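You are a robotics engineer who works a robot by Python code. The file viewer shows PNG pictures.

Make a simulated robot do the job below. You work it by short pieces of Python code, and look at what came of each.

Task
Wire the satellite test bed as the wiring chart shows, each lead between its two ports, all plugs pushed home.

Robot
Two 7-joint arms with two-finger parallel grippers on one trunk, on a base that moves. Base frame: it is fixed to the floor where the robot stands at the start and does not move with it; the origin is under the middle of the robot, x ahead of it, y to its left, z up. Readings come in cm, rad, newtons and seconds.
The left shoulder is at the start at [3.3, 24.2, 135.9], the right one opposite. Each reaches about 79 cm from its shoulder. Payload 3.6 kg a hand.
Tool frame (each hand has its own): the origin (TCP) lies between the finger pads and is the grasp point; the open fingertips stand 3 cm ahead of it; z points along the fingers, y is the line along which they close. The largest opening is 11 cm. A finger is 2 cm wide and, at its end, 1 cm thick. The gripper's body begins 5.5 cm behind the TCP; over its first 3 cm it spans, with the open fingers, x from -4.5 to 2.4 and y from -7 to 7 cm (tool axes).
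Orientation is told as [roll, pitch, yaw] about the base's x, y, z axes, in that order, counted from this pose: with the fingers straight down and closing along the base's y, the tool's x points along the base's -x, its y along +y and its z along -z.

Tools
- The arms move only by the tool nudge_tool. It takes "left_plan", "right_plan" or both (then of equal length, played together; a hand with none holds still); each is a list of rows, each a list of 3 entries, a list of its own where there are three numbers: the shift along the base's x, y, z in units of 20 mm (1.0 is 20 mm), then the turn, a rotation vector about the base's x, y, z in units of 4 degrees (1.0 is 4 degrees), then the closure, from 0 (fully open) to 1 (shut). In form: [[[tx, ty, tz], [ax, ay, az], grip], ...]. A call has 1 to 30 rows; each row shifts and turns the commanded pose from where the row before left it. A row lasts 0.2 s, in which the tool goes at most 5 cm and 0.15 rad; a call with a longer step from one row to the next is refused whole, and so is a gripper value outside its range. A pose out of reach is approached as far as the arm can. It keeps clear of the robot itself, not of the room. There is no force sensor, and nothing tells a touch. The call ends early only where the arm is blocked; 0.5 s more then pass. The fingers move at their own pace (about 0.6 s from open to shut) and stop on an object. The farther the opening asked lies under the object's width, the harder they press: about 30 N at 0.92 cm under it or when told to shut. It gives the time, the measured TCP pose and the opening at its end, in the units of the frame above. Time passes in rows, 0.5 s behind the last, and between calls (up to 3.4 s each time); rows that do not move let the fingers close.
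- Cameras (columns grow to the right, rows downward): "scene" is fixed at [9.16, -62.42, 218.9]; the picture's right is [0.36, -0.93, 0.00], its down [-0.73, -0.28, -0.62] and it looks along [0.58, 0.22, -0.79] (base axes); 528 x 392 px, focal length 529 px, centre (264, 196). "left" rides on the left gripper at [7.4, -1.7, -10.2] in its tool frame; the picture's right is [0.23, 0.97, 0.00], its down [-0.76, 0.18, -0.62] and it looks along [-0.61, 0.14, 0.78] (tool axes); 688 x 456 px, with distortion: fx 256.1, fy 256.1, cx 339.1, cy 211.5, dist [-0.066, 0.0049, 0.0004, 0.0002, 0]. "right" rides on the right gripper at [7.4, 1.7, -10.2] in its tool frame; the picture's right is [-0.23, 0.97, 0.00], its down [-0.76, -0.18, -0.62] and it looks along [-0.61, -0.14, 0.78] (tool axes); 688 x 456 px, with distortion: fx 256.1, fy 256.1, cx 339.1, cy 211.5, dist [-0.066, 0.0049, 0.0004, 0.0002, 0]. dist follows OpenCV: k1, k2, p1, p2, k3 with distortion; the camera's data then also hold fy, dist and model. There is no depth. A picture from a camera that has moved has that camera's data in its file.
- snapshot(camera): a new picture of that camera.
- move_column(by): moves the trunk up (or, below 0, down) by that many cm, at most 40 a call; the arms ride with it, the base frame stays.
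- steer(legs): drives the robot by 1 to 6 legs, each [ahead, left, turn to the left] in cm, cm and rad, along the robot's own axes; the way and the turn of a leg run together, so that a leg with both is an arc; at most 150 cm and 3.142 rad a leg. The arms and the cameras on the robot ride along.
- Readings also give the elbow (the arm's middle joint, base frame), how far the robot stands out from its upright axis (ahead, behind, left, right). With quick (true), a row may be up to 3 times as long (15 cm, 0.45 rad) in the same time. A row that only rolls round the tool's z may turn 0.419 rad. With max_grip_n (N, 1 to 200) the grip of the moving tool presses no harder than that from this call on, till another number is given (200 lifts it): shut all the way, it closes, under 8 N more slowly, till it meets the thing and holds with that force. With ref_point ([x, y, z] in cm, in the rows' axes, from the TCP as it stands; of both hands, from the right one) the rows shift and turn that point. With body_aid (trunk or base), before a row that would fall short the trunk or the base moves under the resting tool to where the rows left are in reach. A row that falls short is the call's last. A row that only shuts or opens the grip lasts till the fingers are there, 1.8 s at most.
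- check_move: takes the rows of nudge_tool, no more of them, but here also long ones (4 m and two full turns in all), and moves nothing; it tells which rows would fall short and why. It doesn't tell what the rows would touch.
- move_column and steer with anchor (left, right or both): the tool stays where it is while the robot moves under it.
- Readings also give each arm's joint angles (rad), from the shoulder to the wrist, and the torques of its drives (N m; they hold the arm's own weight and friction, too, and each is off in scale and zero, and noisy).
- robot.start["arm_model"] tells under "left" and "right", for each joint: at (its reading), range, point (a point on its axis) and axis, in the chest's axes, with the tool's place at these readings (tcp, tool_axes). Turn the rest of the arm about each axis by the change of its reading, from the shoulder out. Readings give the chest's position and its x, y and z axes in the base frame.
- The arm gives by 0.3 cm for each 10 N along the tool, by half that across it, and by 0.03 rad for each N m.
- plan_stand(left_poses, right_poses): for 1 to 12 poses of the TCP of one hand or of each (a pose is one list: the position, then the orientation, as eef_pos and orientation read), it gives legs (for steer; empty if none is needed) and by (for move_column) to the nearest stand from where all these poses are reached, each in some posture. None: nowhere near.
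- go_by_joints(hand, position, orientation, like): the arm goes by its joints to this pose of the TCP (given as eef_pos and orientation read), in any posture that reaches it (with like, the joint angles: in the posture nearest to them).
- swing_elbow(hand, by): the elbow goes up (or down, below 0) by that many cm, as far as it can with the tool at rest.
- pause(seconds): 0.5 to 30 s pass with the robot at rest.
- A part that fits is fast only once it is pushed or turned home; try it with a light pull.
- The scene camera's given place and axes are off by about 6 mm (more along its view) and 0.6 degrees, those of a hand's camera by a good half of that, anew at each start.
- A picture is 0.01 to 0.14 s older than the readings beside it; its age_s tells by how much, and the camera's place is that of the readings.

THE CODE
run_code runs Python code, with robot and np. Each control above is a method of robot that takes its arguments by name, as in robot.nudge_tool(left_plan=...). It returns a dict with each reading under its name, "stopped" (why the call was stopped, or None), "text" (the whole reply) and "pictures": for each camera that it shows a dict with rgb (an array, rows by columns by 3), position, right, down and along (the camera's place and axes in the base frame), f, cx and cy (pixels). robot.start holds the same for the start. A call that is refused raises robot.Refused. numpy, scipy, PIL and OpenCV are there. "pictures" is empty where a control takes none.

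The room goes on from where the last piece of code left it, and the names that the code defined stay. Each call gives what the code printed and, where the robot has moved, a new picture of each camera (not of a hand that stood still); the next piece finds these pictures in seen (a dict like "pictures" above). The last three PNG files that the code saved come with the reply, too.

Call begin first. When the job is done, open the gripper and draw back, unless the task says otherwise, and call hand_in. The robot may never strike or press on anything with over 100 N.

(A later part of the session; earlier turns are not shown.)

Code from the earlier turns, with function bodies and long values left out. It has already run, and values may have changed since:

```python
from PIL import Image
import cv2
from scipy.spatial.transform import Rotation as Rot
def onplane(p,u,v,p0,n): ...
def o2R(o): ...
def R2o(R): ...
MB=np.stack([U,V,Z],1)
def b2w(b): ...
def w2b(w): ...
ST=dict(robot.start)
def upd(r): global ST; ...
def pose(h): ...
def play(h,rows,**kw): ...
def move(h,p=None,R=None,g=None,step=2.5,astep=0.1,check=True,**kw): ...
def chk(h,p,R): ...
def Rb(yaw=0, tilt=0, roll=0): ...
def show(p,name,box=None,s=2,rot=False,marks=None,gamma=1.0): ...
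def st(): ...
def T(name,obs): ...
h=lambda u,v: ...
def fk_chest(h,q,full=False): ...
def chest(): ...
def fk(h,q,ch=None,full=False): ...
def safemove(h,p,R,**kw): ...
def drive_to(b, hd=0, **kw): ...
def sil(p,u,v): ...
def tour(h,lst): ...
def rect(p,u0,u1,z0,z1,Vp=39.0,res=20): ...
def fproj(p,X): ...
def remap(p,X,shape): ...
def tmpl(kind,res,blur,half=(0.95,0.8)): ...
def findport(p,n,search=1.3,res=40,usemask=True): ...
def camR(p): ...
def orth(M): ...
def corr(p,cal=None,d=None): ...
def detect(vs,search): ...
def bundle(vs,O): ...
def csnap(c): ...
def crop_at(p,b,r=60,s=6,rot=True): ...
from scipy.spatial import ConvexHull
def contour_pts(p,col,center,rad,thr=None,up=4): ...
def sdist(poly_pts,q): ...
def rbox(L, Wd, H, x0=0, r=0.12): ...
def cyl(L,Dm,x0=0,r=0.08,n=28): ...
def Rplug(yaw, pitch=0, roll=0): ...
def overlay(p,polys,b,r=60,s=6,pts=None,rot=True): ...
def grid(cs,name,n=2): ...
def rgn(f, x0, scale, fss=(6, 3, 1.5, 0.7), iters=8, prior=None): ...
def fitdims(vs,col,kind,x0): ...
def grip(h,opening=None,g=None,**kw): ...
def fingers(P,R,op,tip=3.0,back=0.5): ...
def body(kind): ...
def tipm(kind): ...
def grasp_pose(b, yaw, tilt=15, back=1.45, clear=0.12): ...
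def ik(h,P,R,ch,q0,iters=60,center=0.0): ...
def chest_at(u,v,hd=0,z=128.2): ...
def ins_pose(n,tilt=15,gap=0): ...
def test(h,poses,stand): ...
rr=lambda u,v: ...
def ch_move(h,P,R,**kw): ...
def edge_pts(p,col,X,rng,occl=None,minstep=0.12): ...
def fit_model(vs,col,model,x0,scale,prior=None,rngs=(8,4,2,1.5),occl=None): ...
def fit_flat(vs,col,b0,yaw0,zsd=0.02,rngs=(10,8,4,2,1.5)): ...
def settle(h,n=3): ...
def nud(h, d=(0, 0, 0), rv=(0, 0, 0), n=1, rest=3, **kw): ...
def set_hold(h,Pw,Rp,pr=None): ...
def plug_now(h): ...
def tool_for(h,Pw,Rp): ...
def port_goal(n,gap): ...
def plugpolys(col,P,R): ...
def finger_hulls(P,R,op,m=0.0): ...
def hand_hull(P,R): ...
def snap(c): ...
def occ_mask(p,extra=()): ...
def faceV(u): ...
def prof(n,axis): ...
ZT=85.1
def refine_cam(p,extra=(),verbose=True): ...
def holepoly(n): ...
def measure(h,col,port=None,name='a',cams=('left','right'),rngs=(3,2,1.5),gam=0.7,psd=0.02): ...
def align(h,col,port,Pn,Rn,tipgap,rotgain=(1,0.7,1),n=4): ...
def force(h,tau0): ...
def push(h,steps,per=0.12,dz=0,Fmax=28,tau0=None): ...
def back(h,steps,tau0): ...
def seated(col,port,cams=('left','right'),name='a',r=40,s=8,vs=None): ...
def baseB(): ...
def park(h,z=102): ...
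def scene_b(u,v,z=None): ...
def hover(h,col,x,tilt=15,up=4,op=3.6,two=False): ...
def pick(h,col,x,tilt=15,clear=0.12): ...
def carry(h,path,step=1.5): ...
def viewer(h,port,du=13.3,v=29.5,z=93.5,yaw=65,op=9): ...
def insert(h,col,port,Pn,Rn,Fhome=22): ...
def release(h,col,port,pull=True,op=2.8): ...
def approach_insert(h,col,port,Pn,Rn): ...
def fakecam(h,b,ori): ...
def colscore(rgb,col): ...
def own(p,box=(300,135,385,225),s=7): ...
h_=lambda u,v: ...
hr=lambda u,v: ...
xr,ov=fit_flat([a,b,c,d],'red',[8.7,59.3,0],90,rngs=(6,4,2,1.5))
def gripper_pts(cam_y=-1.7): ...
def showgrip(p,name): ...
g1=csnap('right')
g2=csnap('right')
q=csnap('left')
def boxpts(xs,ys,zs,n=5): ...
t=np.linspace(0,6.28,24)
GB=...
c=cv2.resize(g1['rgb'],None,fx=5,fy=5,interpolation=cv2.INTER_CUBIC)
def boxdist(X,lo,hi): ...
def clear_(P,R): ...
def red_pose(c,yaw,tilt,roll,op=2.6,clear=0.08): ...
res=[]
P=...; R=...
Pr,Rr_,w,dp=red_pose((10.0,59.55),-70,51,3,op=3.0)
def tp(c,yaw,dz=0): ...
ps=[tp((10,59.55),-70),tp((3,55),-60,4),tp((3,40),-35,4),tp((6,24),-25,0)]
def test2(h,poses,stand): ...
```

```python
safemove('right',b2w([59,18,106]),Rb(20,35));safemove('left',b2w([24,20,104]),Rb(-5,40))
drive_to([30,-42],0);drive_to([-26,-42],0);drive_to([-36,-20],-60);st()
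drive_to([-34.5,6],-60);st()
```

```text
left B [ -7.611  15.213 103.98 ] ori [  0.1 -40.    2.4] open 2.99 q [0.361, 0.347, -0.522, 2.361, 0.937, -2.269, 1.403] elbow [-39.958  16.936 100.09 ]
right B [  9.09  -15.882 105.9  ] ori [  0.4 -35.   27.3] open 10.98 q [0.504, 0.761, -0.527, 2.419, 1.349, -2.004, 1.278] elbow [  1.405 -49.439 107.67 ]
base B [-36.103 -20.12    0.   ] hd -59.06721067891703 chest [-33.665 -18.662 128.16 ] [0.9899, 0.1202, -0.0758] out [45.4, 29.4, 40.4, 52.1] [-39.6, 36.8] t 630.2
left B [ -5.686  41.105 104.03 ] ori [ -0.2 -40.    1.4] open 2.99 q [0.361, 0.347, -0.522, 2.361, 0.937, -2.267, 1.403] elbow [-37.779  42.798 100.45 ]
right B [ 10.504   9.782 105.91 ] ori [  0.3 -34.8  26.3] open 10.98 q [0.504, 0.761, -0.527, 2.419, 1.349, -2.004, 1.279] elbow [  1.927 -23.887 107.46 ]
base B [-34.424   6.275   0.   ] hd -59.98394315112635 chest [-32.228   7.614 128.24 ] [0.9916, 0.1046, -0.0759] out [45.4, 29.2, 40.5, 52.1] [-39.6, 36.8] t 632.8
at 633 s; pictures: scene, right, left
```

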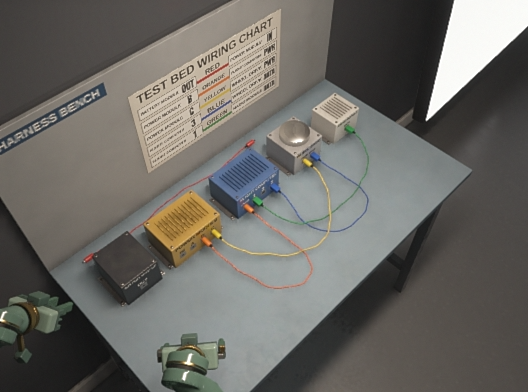

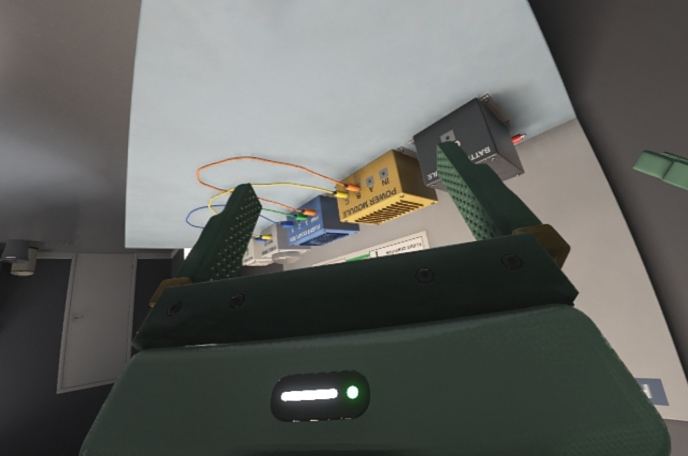

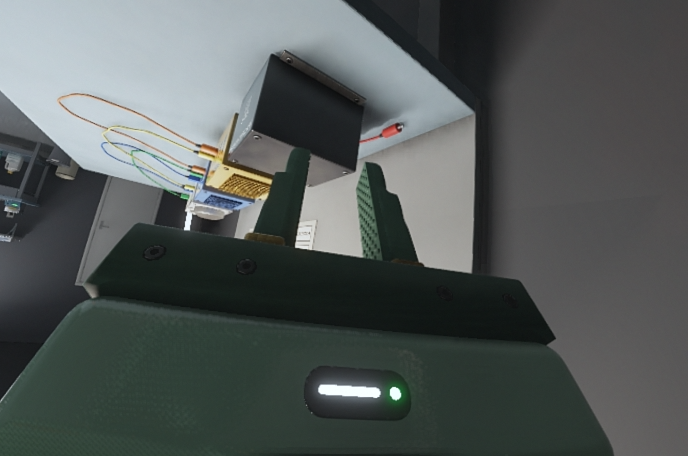

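```python
def pathclear(h,P,R,n=10):
    P0_,R0_=pose(h);rv=Rot.from_matrix(R@R0_.T).as_rotvec()
    return np.min([clear_(P0_+(P-P0_)*s,Rot.from_rotvec(rv*s).as_matrix()@R0_) for s in np.linspace(0,1,n)],0).round(2)
def cmove(h,P,R,minc=0.5,**kw):
    c=pathclear(h,P,R)
    if c.min()<minc: print('too close',c);return None
    r=safemove(h,P,R,**kw);print('clear',c,'elbow',w2b(ST[h+'_elbow']).round(1));return r
cmove('left',Pr-12*Rr_[:,2]+[0,0,1],Rr_)
cmove('left',Pr-4.5*Rr_[:,2]+[0,0,0.3],Rr_,step=1.2);settle('left')
a=csnap('left');xr2,ov=fit_flat([a],'red',xr[:3],xr[3],rngs=(6,4,2,1.5));grid(ov,'a',1);st()
```

```text
clear [ 5.9   7.05 11.8  12.96] elbow [-42.4  49.9 104.4]
clear [2.02 4.82 4.59 6.39] elbow [-37.1  48.4 103.7]
fit red [ 8.351 59.507 85.795 92.536] n 75 med 0.4
left B [ 5.222 57.565 91.05 ] ori [  5.4 -50.9  -8.2] open 2.99 q [0.52, 0.513, -0.595, 1.501, 0.52, -0.929, 0.661] elbow [-37.256  48.581 104.11 ]
right B [ 10.524   9.736 105.9  ] ori [  0.3 -34.8  26.3] open 10.98 q [0.504, 0.761, -0.529, 2.417, 1.349, -2.005, 1.279] elbow [  2.269 -24.238 107.64 ]
base B [-34.425   6.253   0.   ] hd -59.98394315112635 chest [-32.208   7.568 128.24 ] [0.9916, 0.1047, -0.0759] out [63.5, 29.1, 45.8, 52.1] [-39.6, 36.8] t 637.1
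at 637 s; pictures: scene, left, a.png
```

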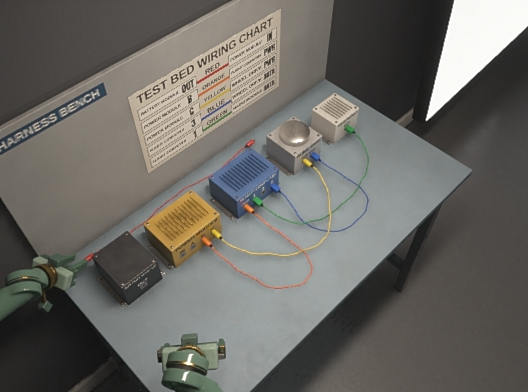

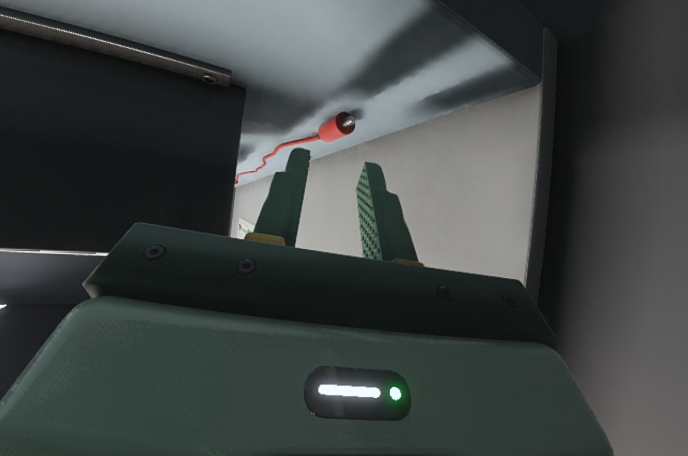

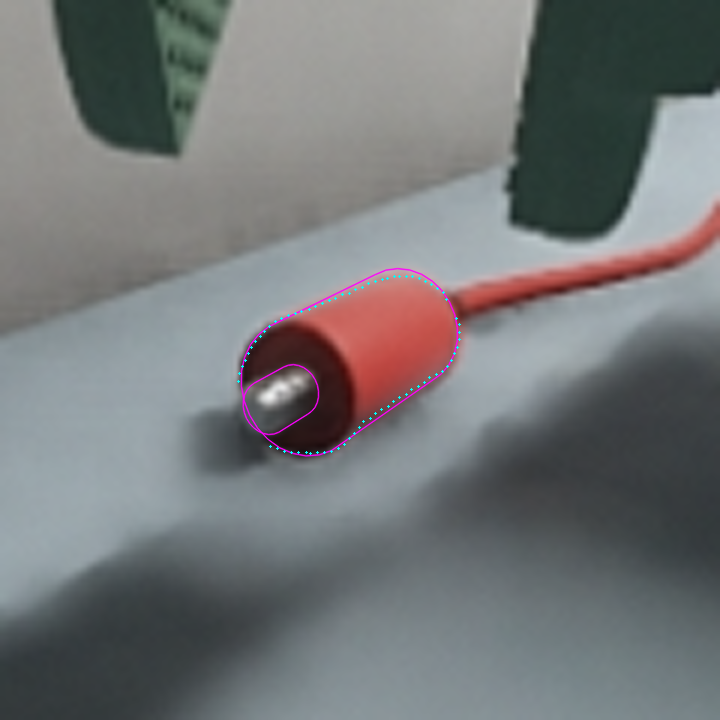

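```python
Pr,Rr_,w,dp=red_pose((9.95,59.53),-70,51,3,op=3.0,clear=0.06)
tau_r=np.array(ST['left_joint torques'])
cmove('left',Pr-1.2*Rr_[:,2]+[0,0,0.15],Rr_,step=0.8);settle('left')
cmove('left',Pr,Rr_,step=0.4);settle('left')
print('err',((pose('left')[0]-Pr)@MB).round(2),'F',force('left',tau_r).round(0))
a=csnap('left');print(grip('left',g=1.0));settle('left');b=csnap('left')
grid([own(a,(290,125,395,225),6),own(b,(290,125,395,225),6)],'a')
```

```text
clear [1.06 3.86 2.15 3.2 ] elbow [-34.3  47.7 104. ]
clear [0.71 3.51 1.29 1.95] elbow [-33.4  48.  104.7]
err [0.04 0.11 0.18] F [ 5.  1. -2.]
1.36
at 643 s; pictures: scene, left, a.png
```

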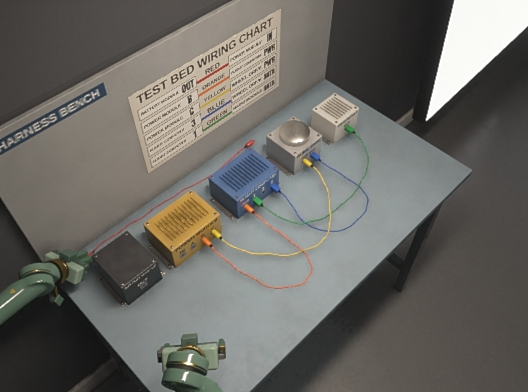

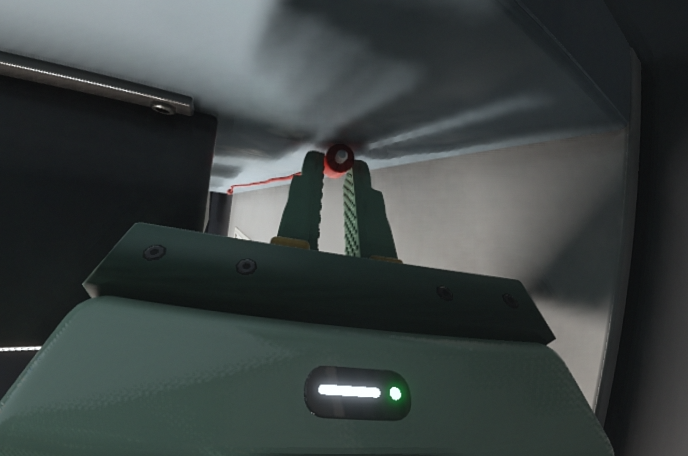

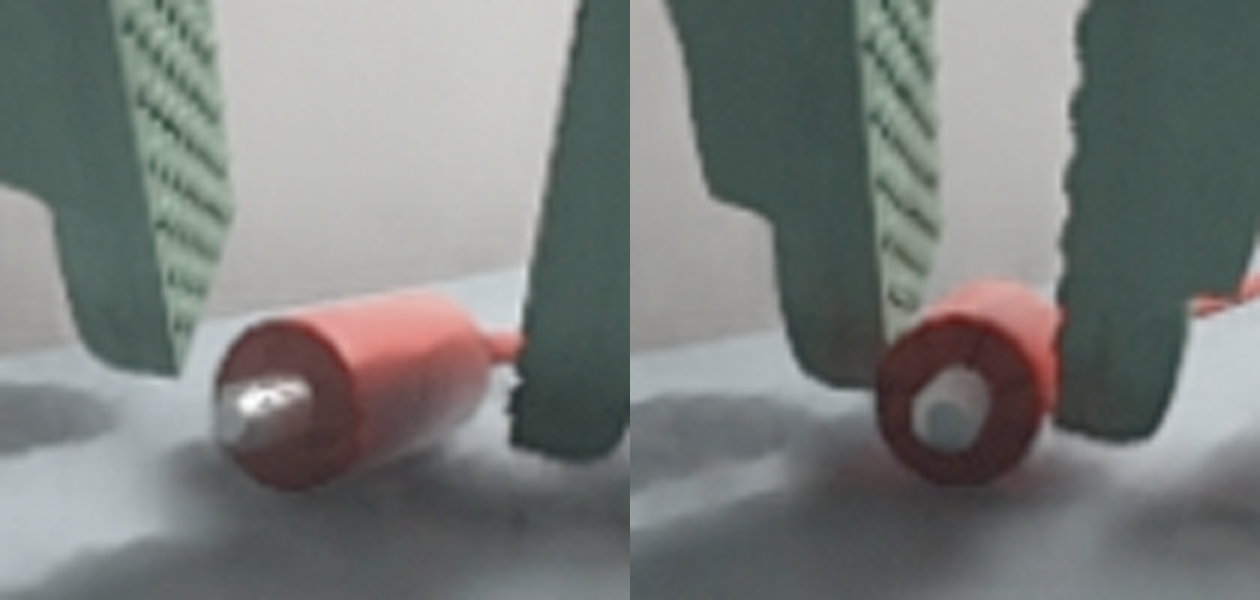

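```python
def tp(c,yaw,dz=0):
    P,R,_,_=red_pose(c,yaw,51,3,op=3.0,clear=0.2);return P+[0,0,dz],R
for c,yaw,dz in[((7.5,58.4),-69,0.8),((4,55),-65,1.0),((3.8,44),-52,1.0)]:
    cmove('left',*tp(c,yaw,dz),step=1.0,astep=0.05);print(ST['left_opening'],force('left',tau_r).round(0))
c=csnap('left');grid([own(b,(290,125,395,225),6),own(c,(290,125,395,225),6)],'a')
```

```text
clear [0.72 3.52 1.37 2.07] elbow [-36.1  47.6 103.5]
1.36 [-1. -1.  1.]
clear [1.8  4.6  3.7  4.37] elbow [-39.3  45.1 101.6]
1.36 [-1. -2. -0.]
clear [6.14 8.68 5.38 4.99] elbow [-37.4  34.4  97.5]
1.36 [-14. -12.   9.]
at 648 s; pictures: scene, left, a.png
```

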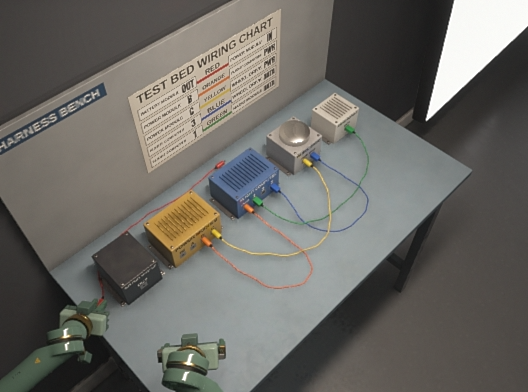

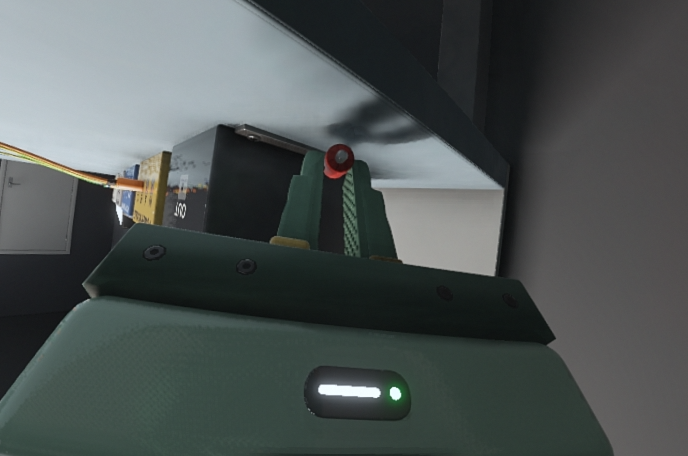

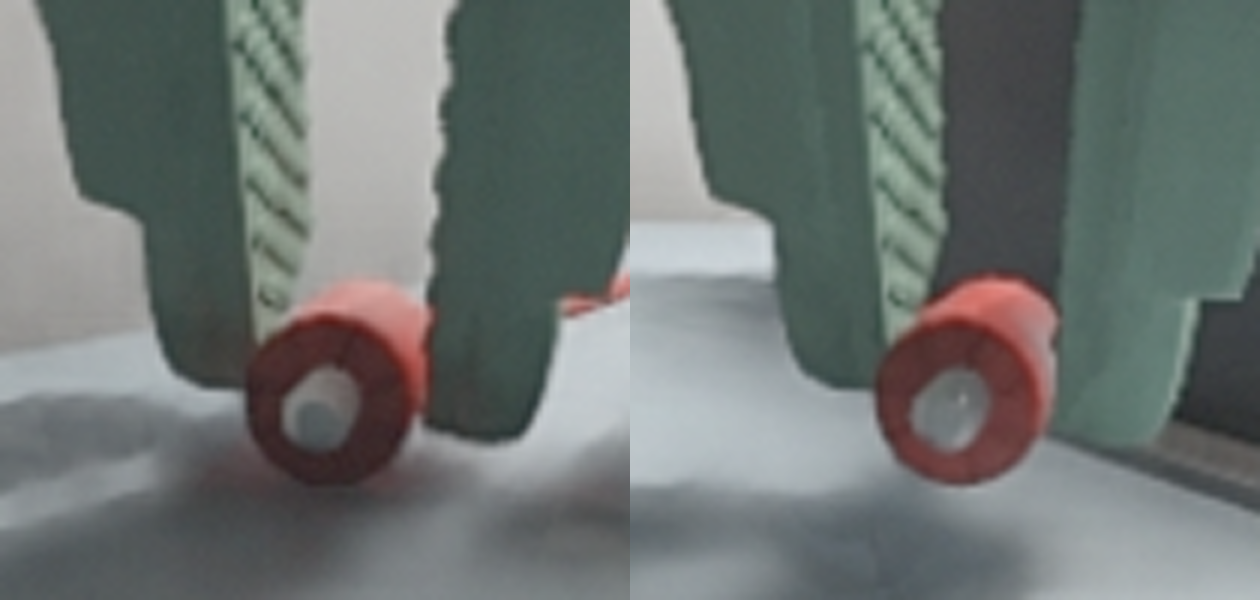

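```python
safemove('right',b2w([6,-8,110]),Rb(-45,38))
cmove('left',*tp((3.5,34),-48,3),step=1.0,astep=0.05)
bb=baseB();drive_to([bb[0],bb[1]-22],-60);st()
c=csnap('left');grid([own(b,(290,125,395,225),6),own(c,(290,125,395,225),6)],'a')
```

```text
NOT moved: right hand would fall short: row 1, 2, 3, 4, 5 (row 1: joint 4 at its end (1 is at the shoulder); short by 0.4 cm and 0.0 rad; the last pose is in reach with the trunk moved by 15.0 cm; with body_aid the robot looks for a place from which the rows are in reach)
clear [18.49 21.09  6.1   5.14] elbow [-36.   27.9  97.4]
left B [ 2.326 10.892 90.81 ] ori [  4.4 -50.9  14.6] open 1.36 q [0.164, -0.079, -0.716, 1.744, -0.255, -1.581, 1.354] elbow [-36.131   6.029  97.3  ]
right B [ 10.528 -12.275 105.93 ] ori [  0.3 -34.8  26.3] open 10.98 q [0.506, 0.761, -0.527, 2.419, 1.351, -2.005, 1.281] elbow [  2.063 -46.442 107.64 ]
base B [-34.684 -15.613   0.   ] hd -60.21312626917868 chest [-32.237 -14.469 128.19 ] [0.9915, 0.1048, -0.0766] out [48.6, 31.8, 30.3, 52.1] [-39.5, 36.8] t 653.3
at 653 s; pictures: scene, right, left, a.png
```

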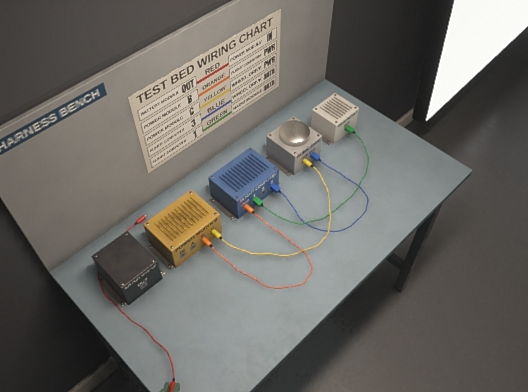

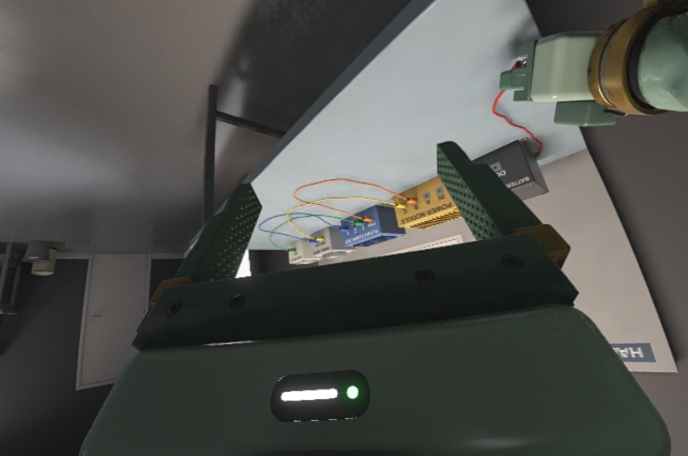

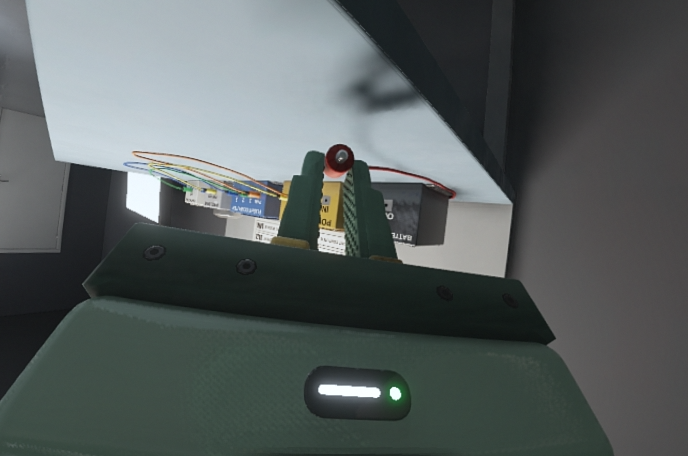

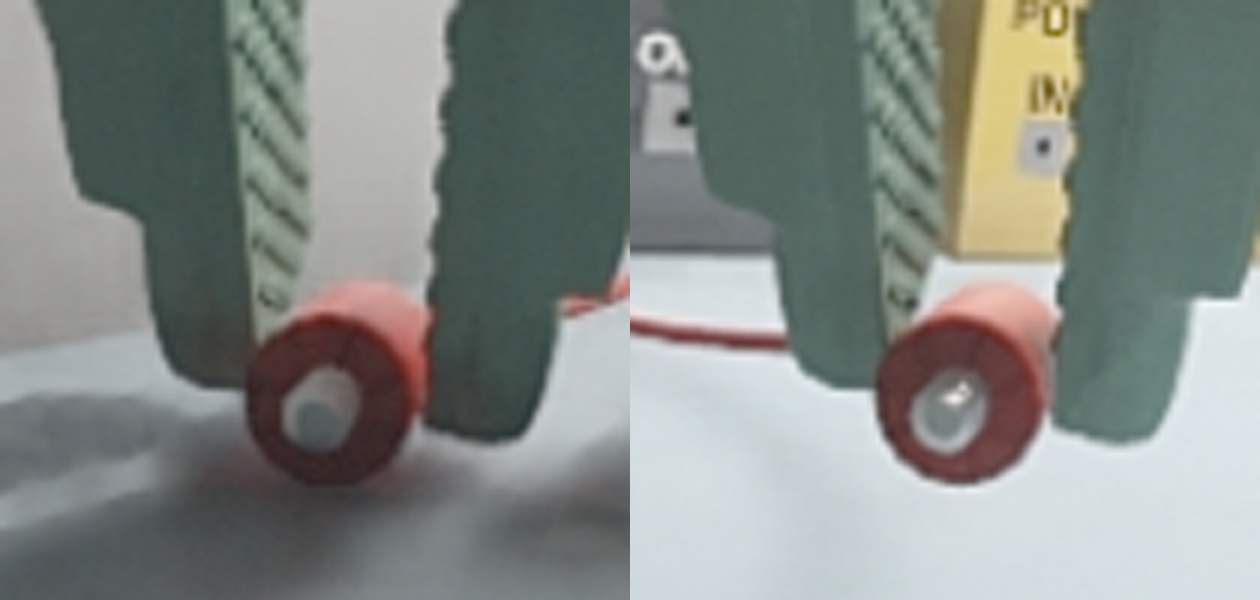

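```python
cmove('left',*tp((2.5,11),-45,10),step=1.0,astep=0.05)
ims=[];tau_r=None
for dv in(10,5,5):
    bb=baseB();drive_to([bb[0],bb[1]-dv],-60)
    s=snap('scene');r_=csnap('right');l_=csnap('left')
    ims.append(np.hstack([cv2.resize(s['rgb'][210:340,60:190],(480,480),interpolation=cv2.INTER_CUBIC),crop_at(l_,[9,52,87],r=40,s=6),crop_at(r_,[9,52,87],r=40,s=6)]))
    print(w2b(pose('left')[0]),ST['left_opening'],ST['left_joint torques'])
Image.fromarray(np.vstack(ims)).save('a.png')
```

```text
clear [50.83 53.54 29.09  5.55] elbow [-33.8   6.1  98. ]
[ 1.479 -0.213 98.12 ] 1.36 [8.62, -6.39, -0.71, 8.9, -0.37, 0.04, -0.13]
[ 1.485 -5.169 98.27 ] 1.36 [8.5, -6.83, -0.78, 8.09, -0.52, -0.13, -0.04]
[  1.388 -10.236  98.16 ] 1.36 [8.33, -7.51, -1.16, 8.39, -0.3, 0.07, -0.06]
at 660 s; pictures: scene, right, left, a.png
```

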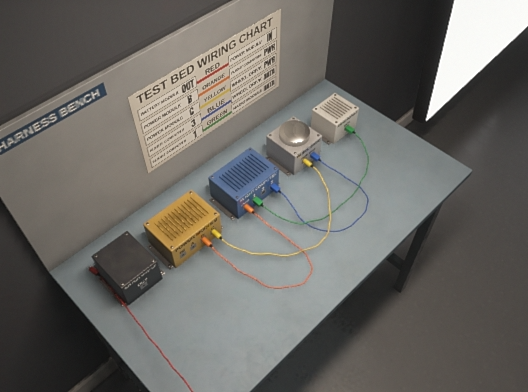

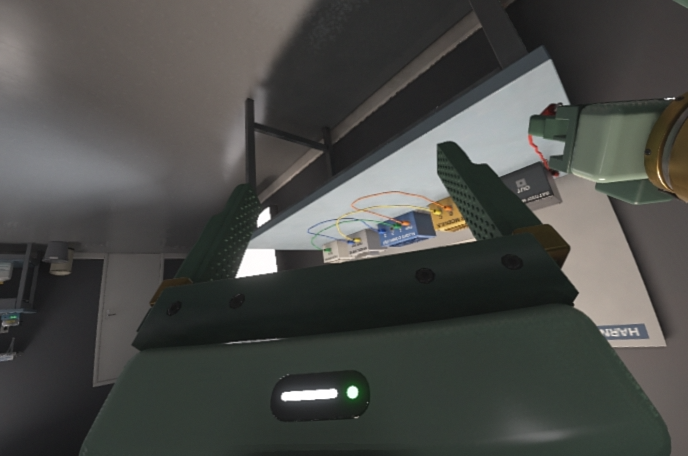

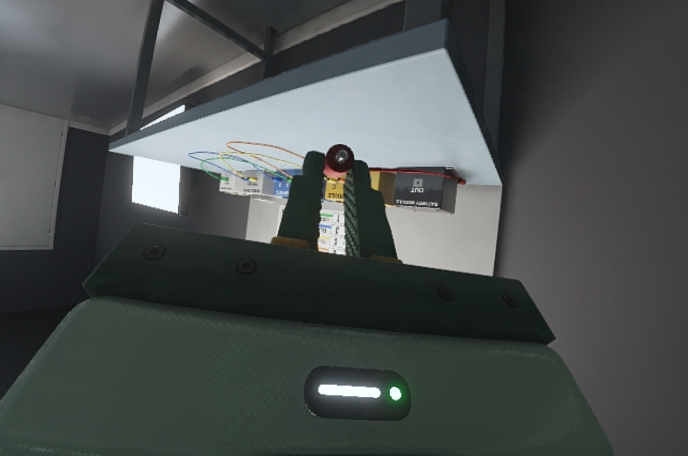

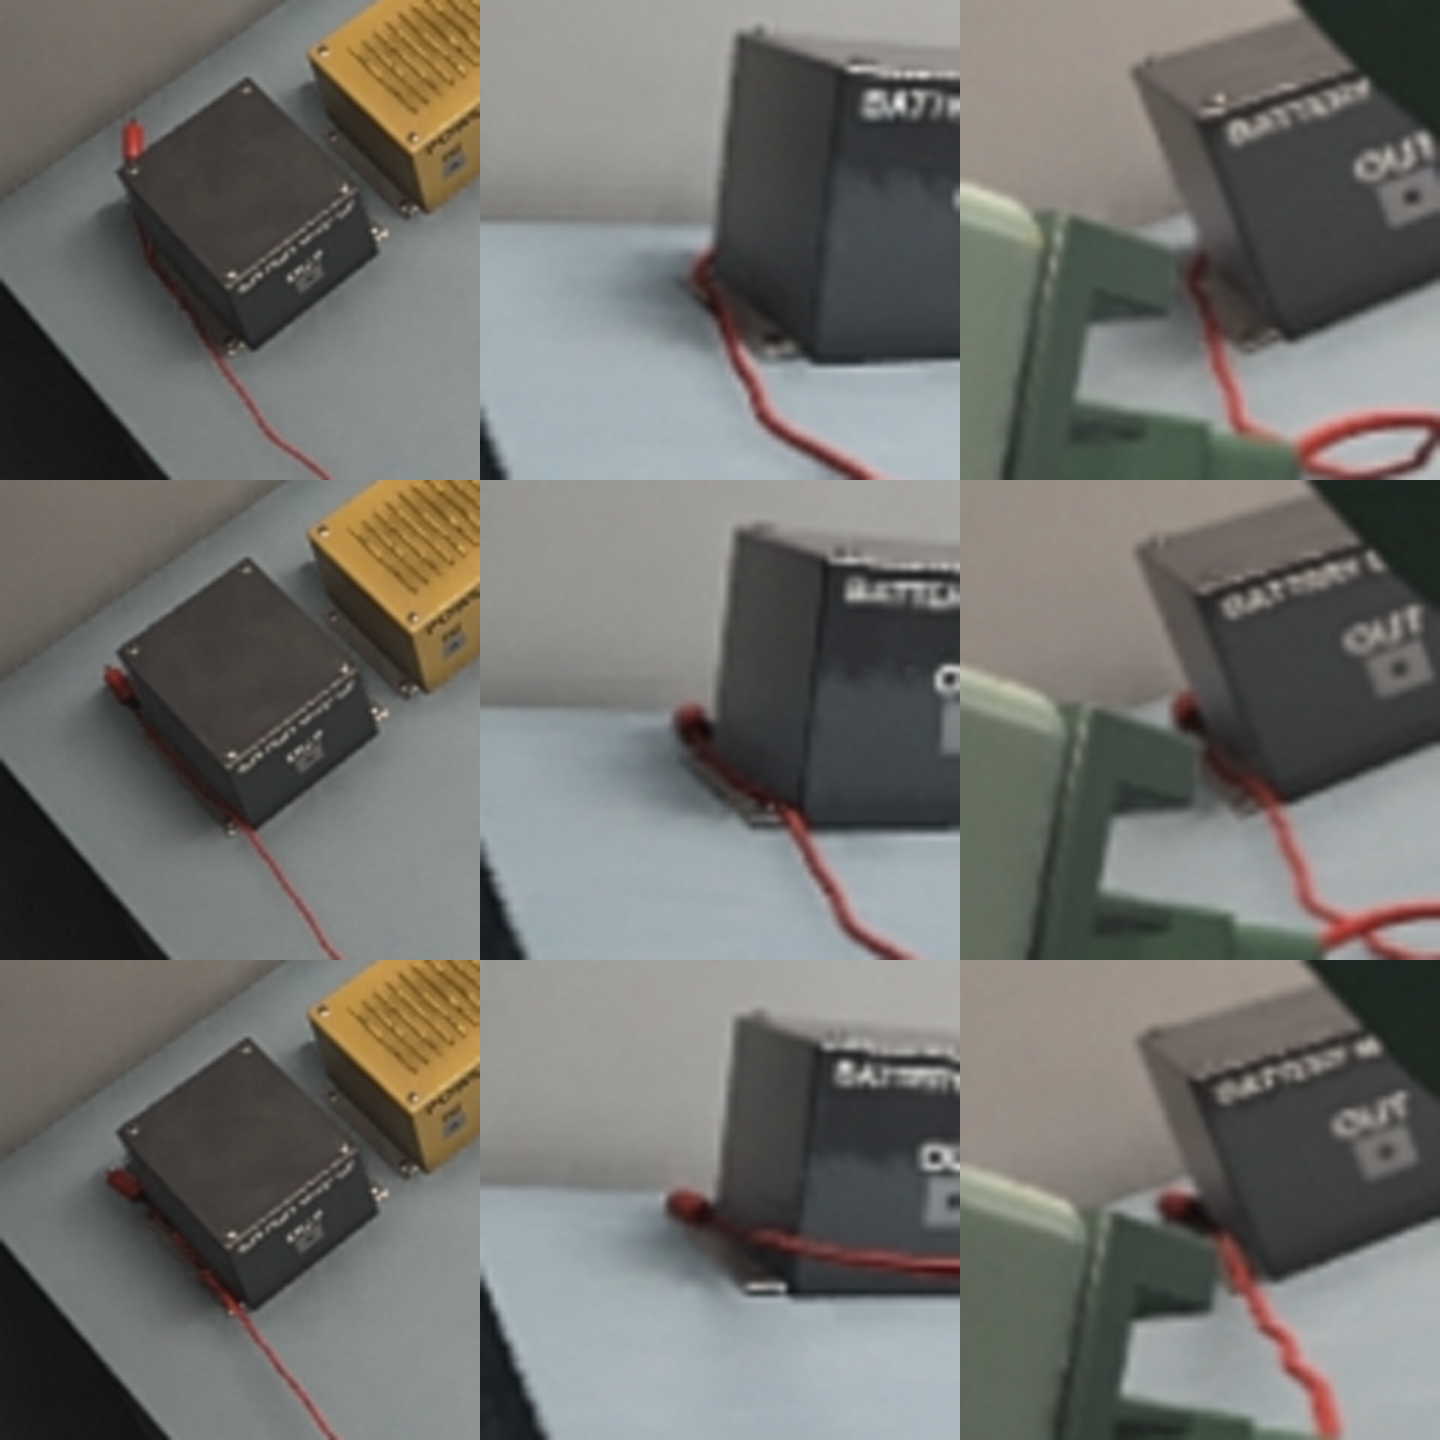

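```python
def look3(b=[9,52,87]):
    s=snap('scene');r_=csnap('right');l_=csnap('left')
    return np.hstack([cv2.resize(s['rgb'][210:340,60:190],(480,480),interpolation=cv2.INTER_CUBIC),crop_at(l_,b,r=40,s=6),crop_at(r_,b,r=40,s=6)])
snag=np.array([8.5,53.5,85.6])
def cab_len():
    P,R=pose('left');return np.linalg.norm(w2b(P+3*R[:,2])-snag)
L0=cab_len();print('taut at',L0)
nud('left',[0,5,1],n=4,rest=0);nud('left',[-1,6,10],n=8,rest=0);nud('left',[-1,5,14],n=10)
print(cab_len(),w2b(pose('left')[0]),ST['left_joint angles'])
ims=[look3()];tau0=np.array(ST['left_joint torques'])
for k in range(3):
    P,R=pose('left');dd=w2b(P+3*R[:,2])-snag;dd/=np.linalg.norm(dd)
    step=max(1.5,min(4,L0-1-cab_len()))
    nud('left',dd*step,n=4);F=force('left',tau0);print(round(cab_len()-L0,1),F.round(1),ST['left_opening'])
    ims.append(look3())
    if cab_len()>L0+0.3: break
Image.fromarray(np.vstack(ims[-3:])).save('a.png')
```

```text
taut at 63.17045267906001
58.64540776808946 [ -0.626   5.768 123.06 ] [0.796, -0.353, -0.122, 2.154, 0.401, -2.601, 0.983]
-0.9 [ 0.2  0.2 -0.5] 1.36
-0.9 [ 0.   0.1 -0.5] 1.36
-0.9 [-0.7 -0.8 -0.2] 1.36
at 669 s; pictures: scene, left, a.png
```

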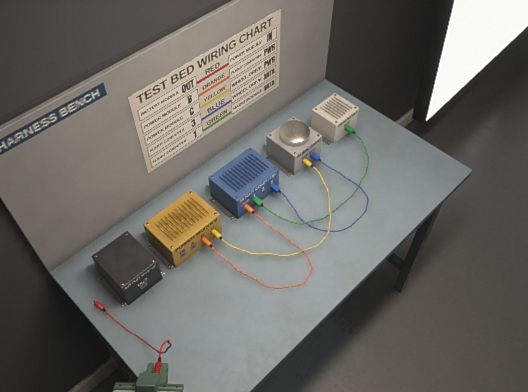

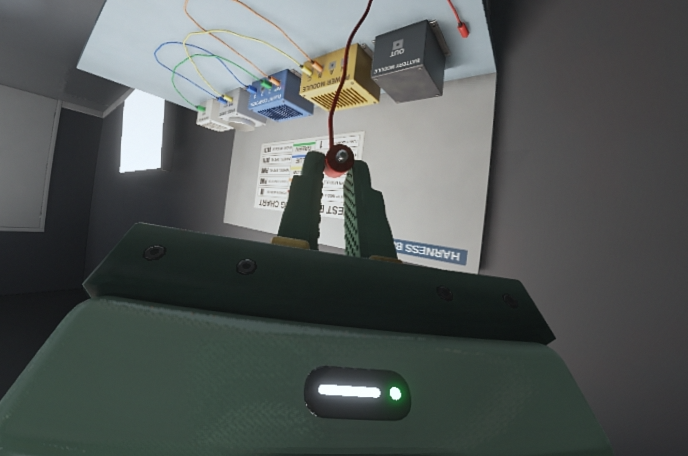

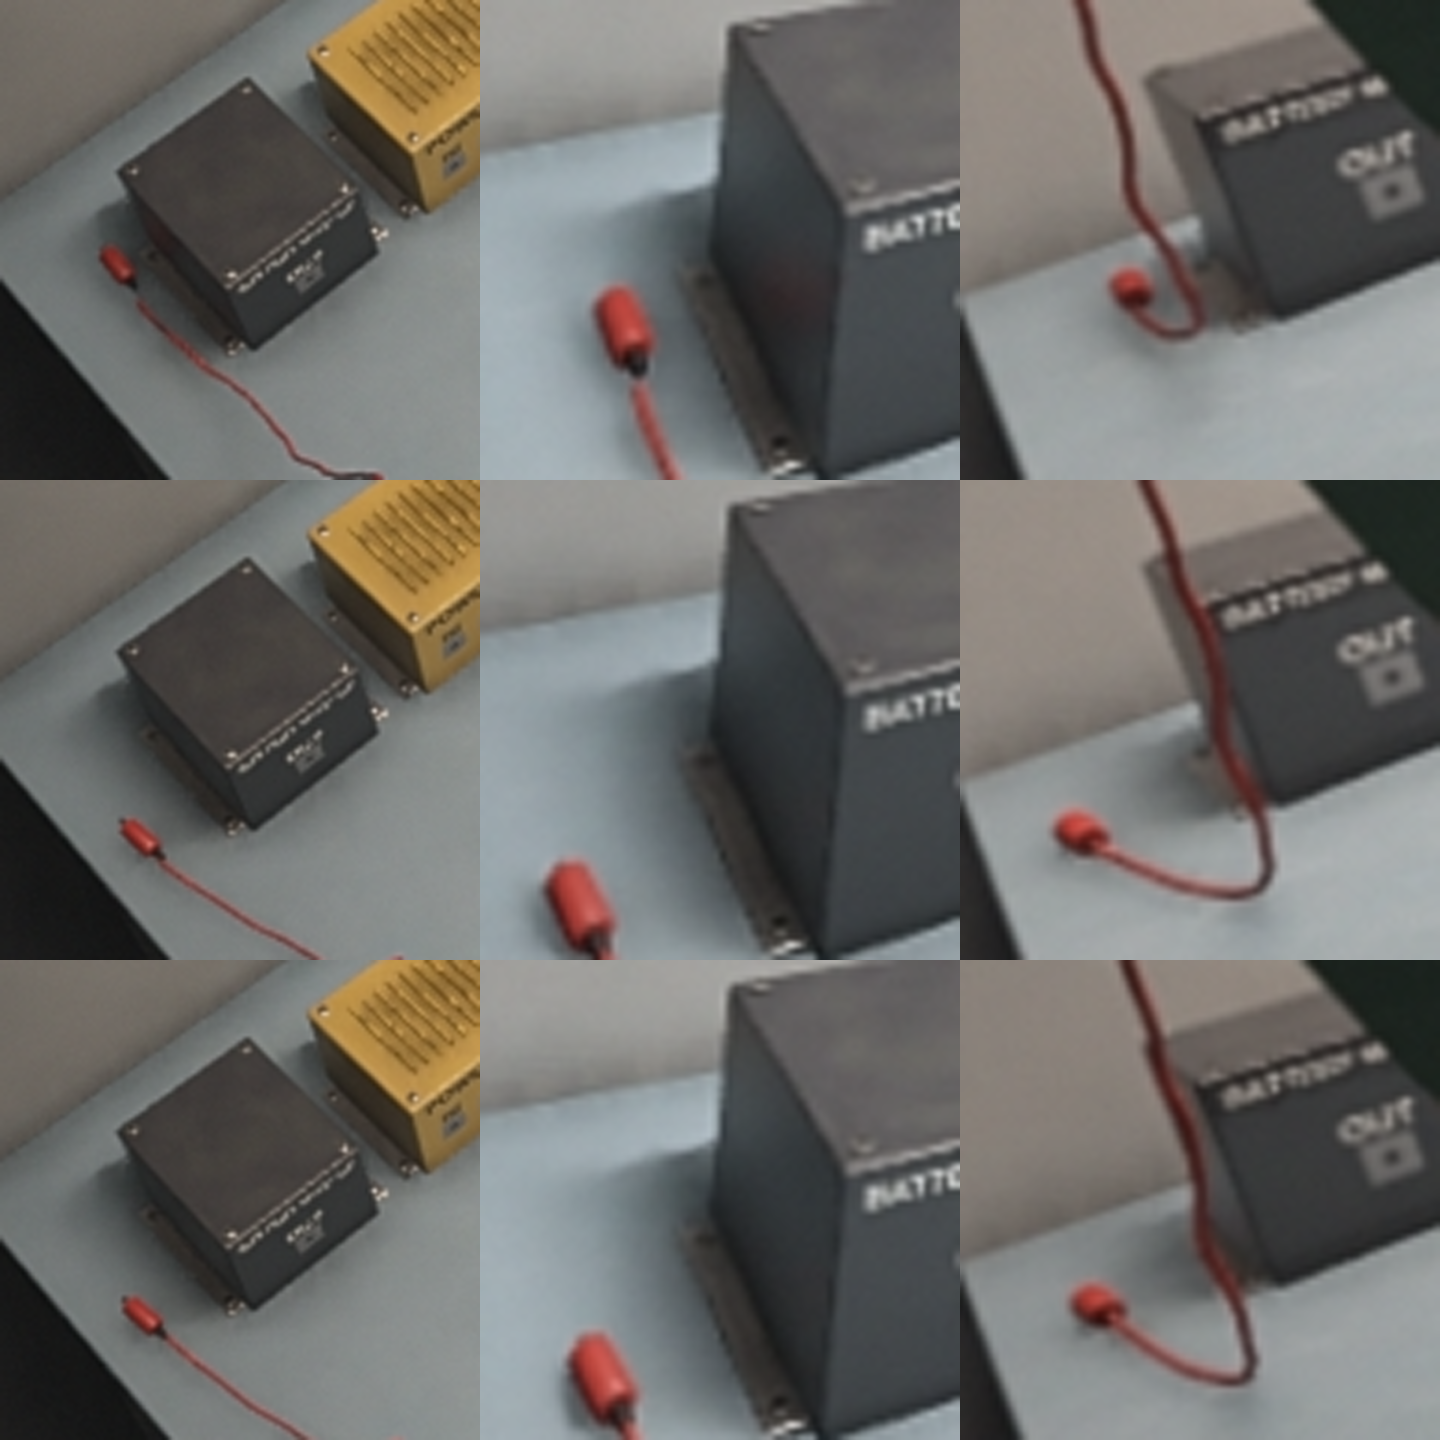

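```python
st();print(scene_b(99,305))
bb=baseB();drive_to([bb[0]+12,bb[1]],-60);s1=snap('scene')
bb=baseB();drive_to([bb[0]+13,bb[1]],-60);st()
c=csnap('left');grid([own(b,(290,125,395,225),5),own(c,(290,125,395,225),5)],'a')
```

```text
left B [ -0.942   3.011 125.34 ] ori [  4.9 -50.8  17.4] open 1.36 q [0.843, -0.387, -0.194, 2.168, 0.562, -2.859, 1.215] elbow [-17.376 -12.297 109.43 ]
right B [ 10.478 -32.275 105.91 ] ori [  0.4 -35.   26.4] open 10.98 q [0.506, 0.761, -0.529, 2.419, 1.351, -2.005, 1.281] elbow [  2.261 -65.795 107.43 ]
base B [-34.651 -35.674   0.   ] hd -60.098534710152514 chest [-32.289 -34.513 128.24 ] [0.9916, 0.1043, -0.0761] out [51.9, 32.3, 31.1, 52.1] [-39.6, 36.8] t 669.2
[ 3.69  44.505 85.8  ]
left B [ 24.128   3.227 125.31 ] ori [  4.9 -50.8  17.4] open 1.36 q [0.843, -0.387, -0.192, 2.169, 0.562, -2.859, 1.215] elbow [  7.702 -12.296 109.6  ]
right B [ 35.42  -32.412 106.01 ] ori [  0.3 -34.8  26.4] open 10.98 q [0.506, 0.761, -0.529, 2.419, 1.351, -2.005, 1.281] elbow [ 27.08  -66.293 107.84 ]
base B [ -9.495 -35.924   0.   ] hd -60.15583048966559 chest [ -7.203 -34.531 128.13 ] [0.9916, 0.1043, -0.076] out [51.8, 32.6, 31.1, 52.1] [-39.5, 36.8] t 673.7
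at 674 s; pictures: scene, right, left, a.png
```

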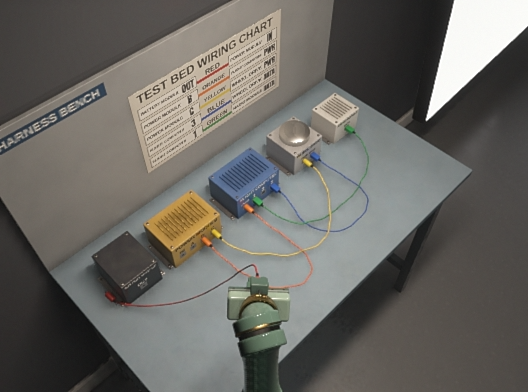

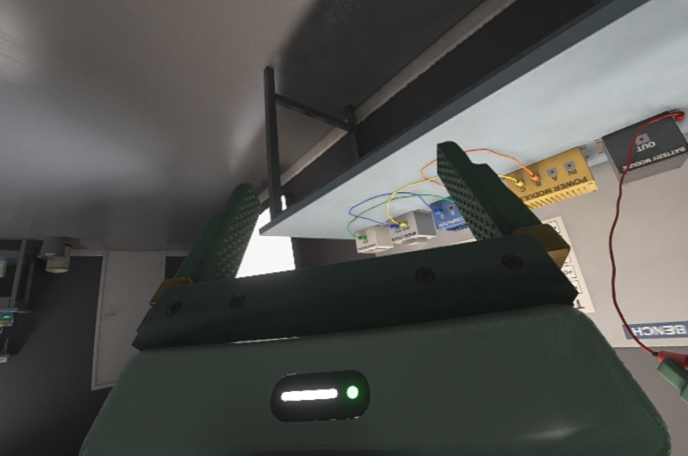

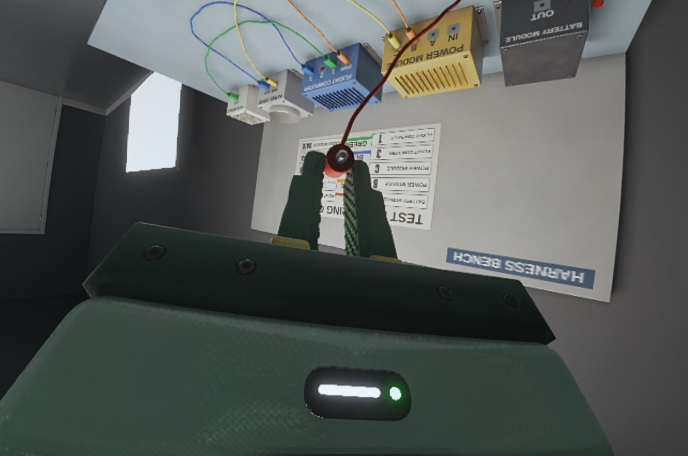

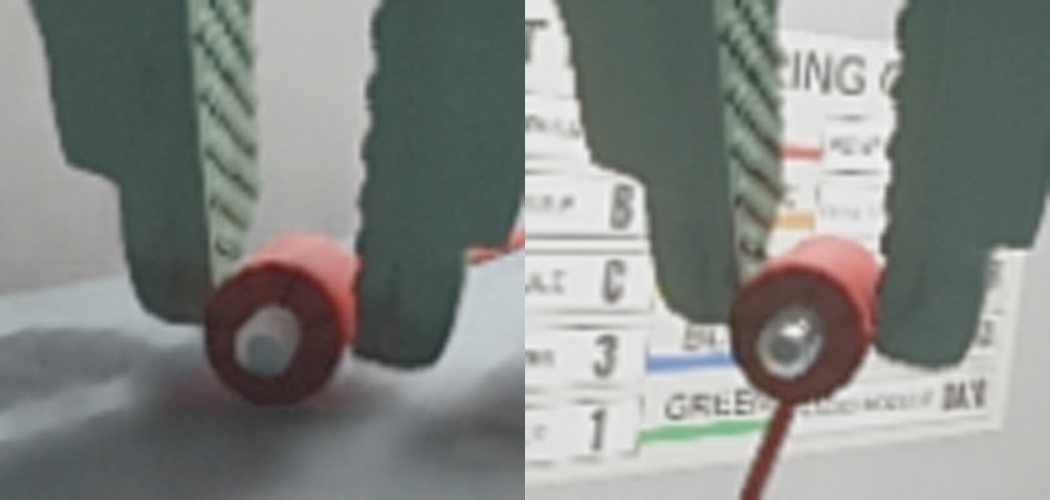

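```python
ims=[]
for k in range(2):
    upd(robot.move_column(by=7));ims.append(look3([9,38,87]));print(w2b(pose('left')[0]),ST['left_opening'])
Image.fromarray(np.vstack(ims)).save('a.png');st()
```

```text
[ 23.994   3.233 132.12 ] 1.36
[ 24.165   3.145 139.17 ] 1.36
left B [ 24.165   3.145 139.17 ] ori [  4.9 -50.7  17.4] open 1.36 q [0.815, -0.332, -0.194, 2.096, 0.579, -2.791, 1.229] elbow [  5.881 -11.673 123.72 ]
right B [ 35.514 -32.304 119.7  ] ori [  0.4 -34.8  26.2] open 10.98 q [0.815, 0.974, -0.956, 2.344, 1.288, -1.66, 1.33] elbow [ 30.382 -69.212 129.75 ]
base B [ -9.517 -35.923   0.   ] hd -60.15583048966559 chest [ -8.933 -35.465 142.13 ] [0.9943, 0.1047, -0.0189] out [51.9, 32.6, 30.9, 55.9] [-53.5, 22.8] t 676.7
at 677 s; pictures: scene, right, left, a.png
```

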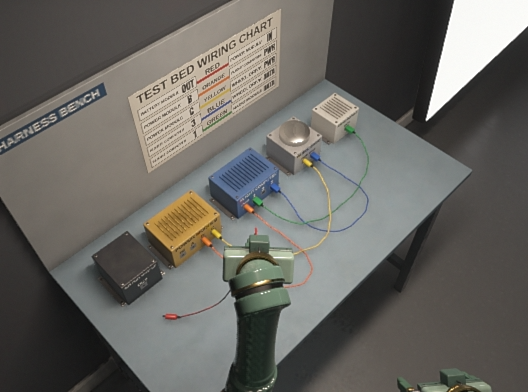

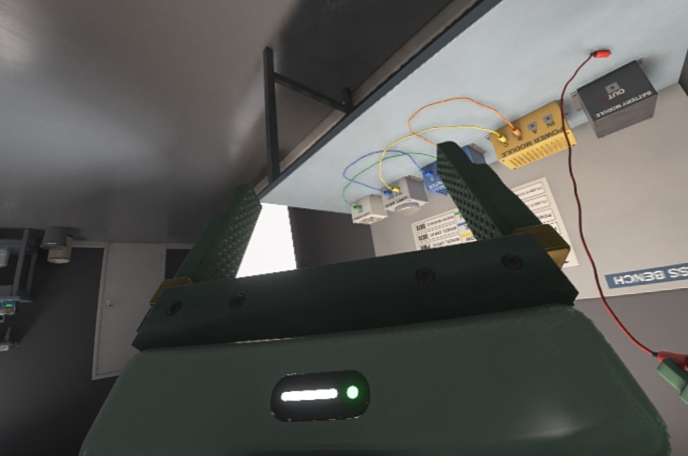

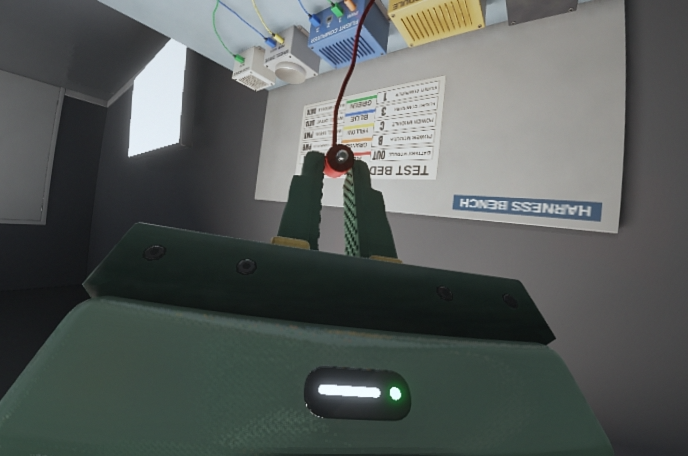

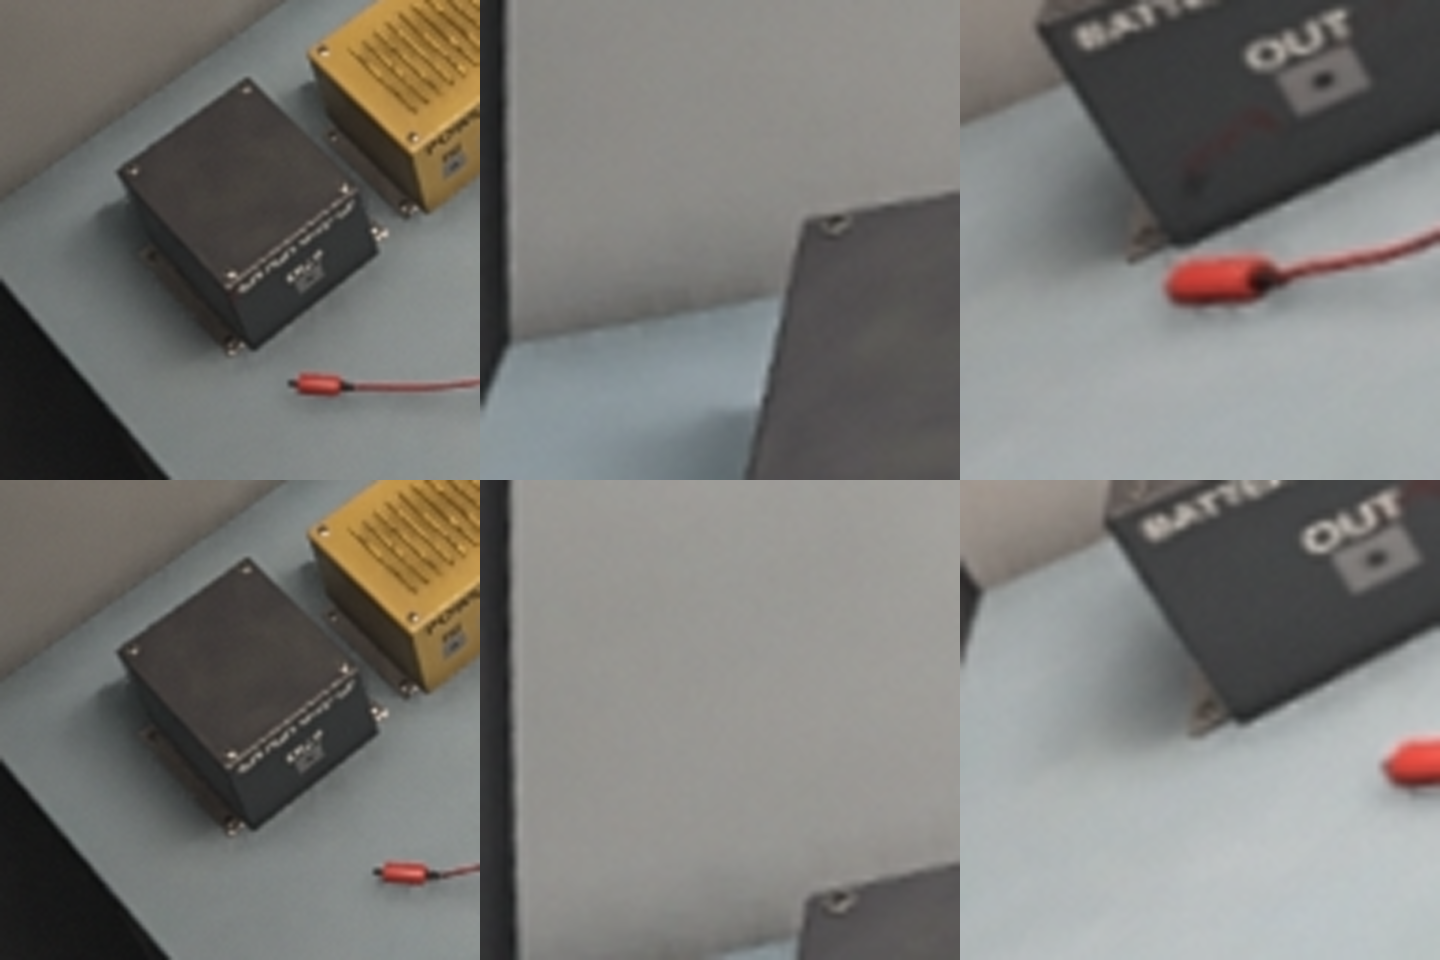

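```python
print(scene_b(171,316))
safemove('left',*tp((29,16),-48,50),step=1.5)
upd(robot.move_column(by=-7))
safemove('left',*tp((33,21),-48,38),step=1.5)
upd(robot.move_column(by=-7))
safemove('left',*tp((33,13),-52,22),step=1.5)
st()
```

```text
[15.561 28.315 85.8  ]
left B [ 31.835  11.88  109.83 ] ori [  4.9 -51.3  10.5] open 1.36 q [0.609, -0.169, -0.059, 1.829, 0.23, -1.789, 0.634] elbow [  0.879  -8.405 102.97 ]
right B [ 35.571 -32.235 105.95 ] ori [  0.4 -34.9  26.5] open 10.98 q [0.878, 1.014, -0.984, 2.419, 1.281, -1.669, 1.391] elbow [ 31.731 -69.093 116.12 ]
base B [ -9.508 -35.919   0.   ] hd -60.15583048966559 chest [ -7.122 -34.615 128.09 ] [0.9916, 0.1043, -0.0762] out [62.8, 32.6, 30.3, 56.5] [-39.5, 36.8] t 686.0
at 686 s; pictures: scene, right, left
```

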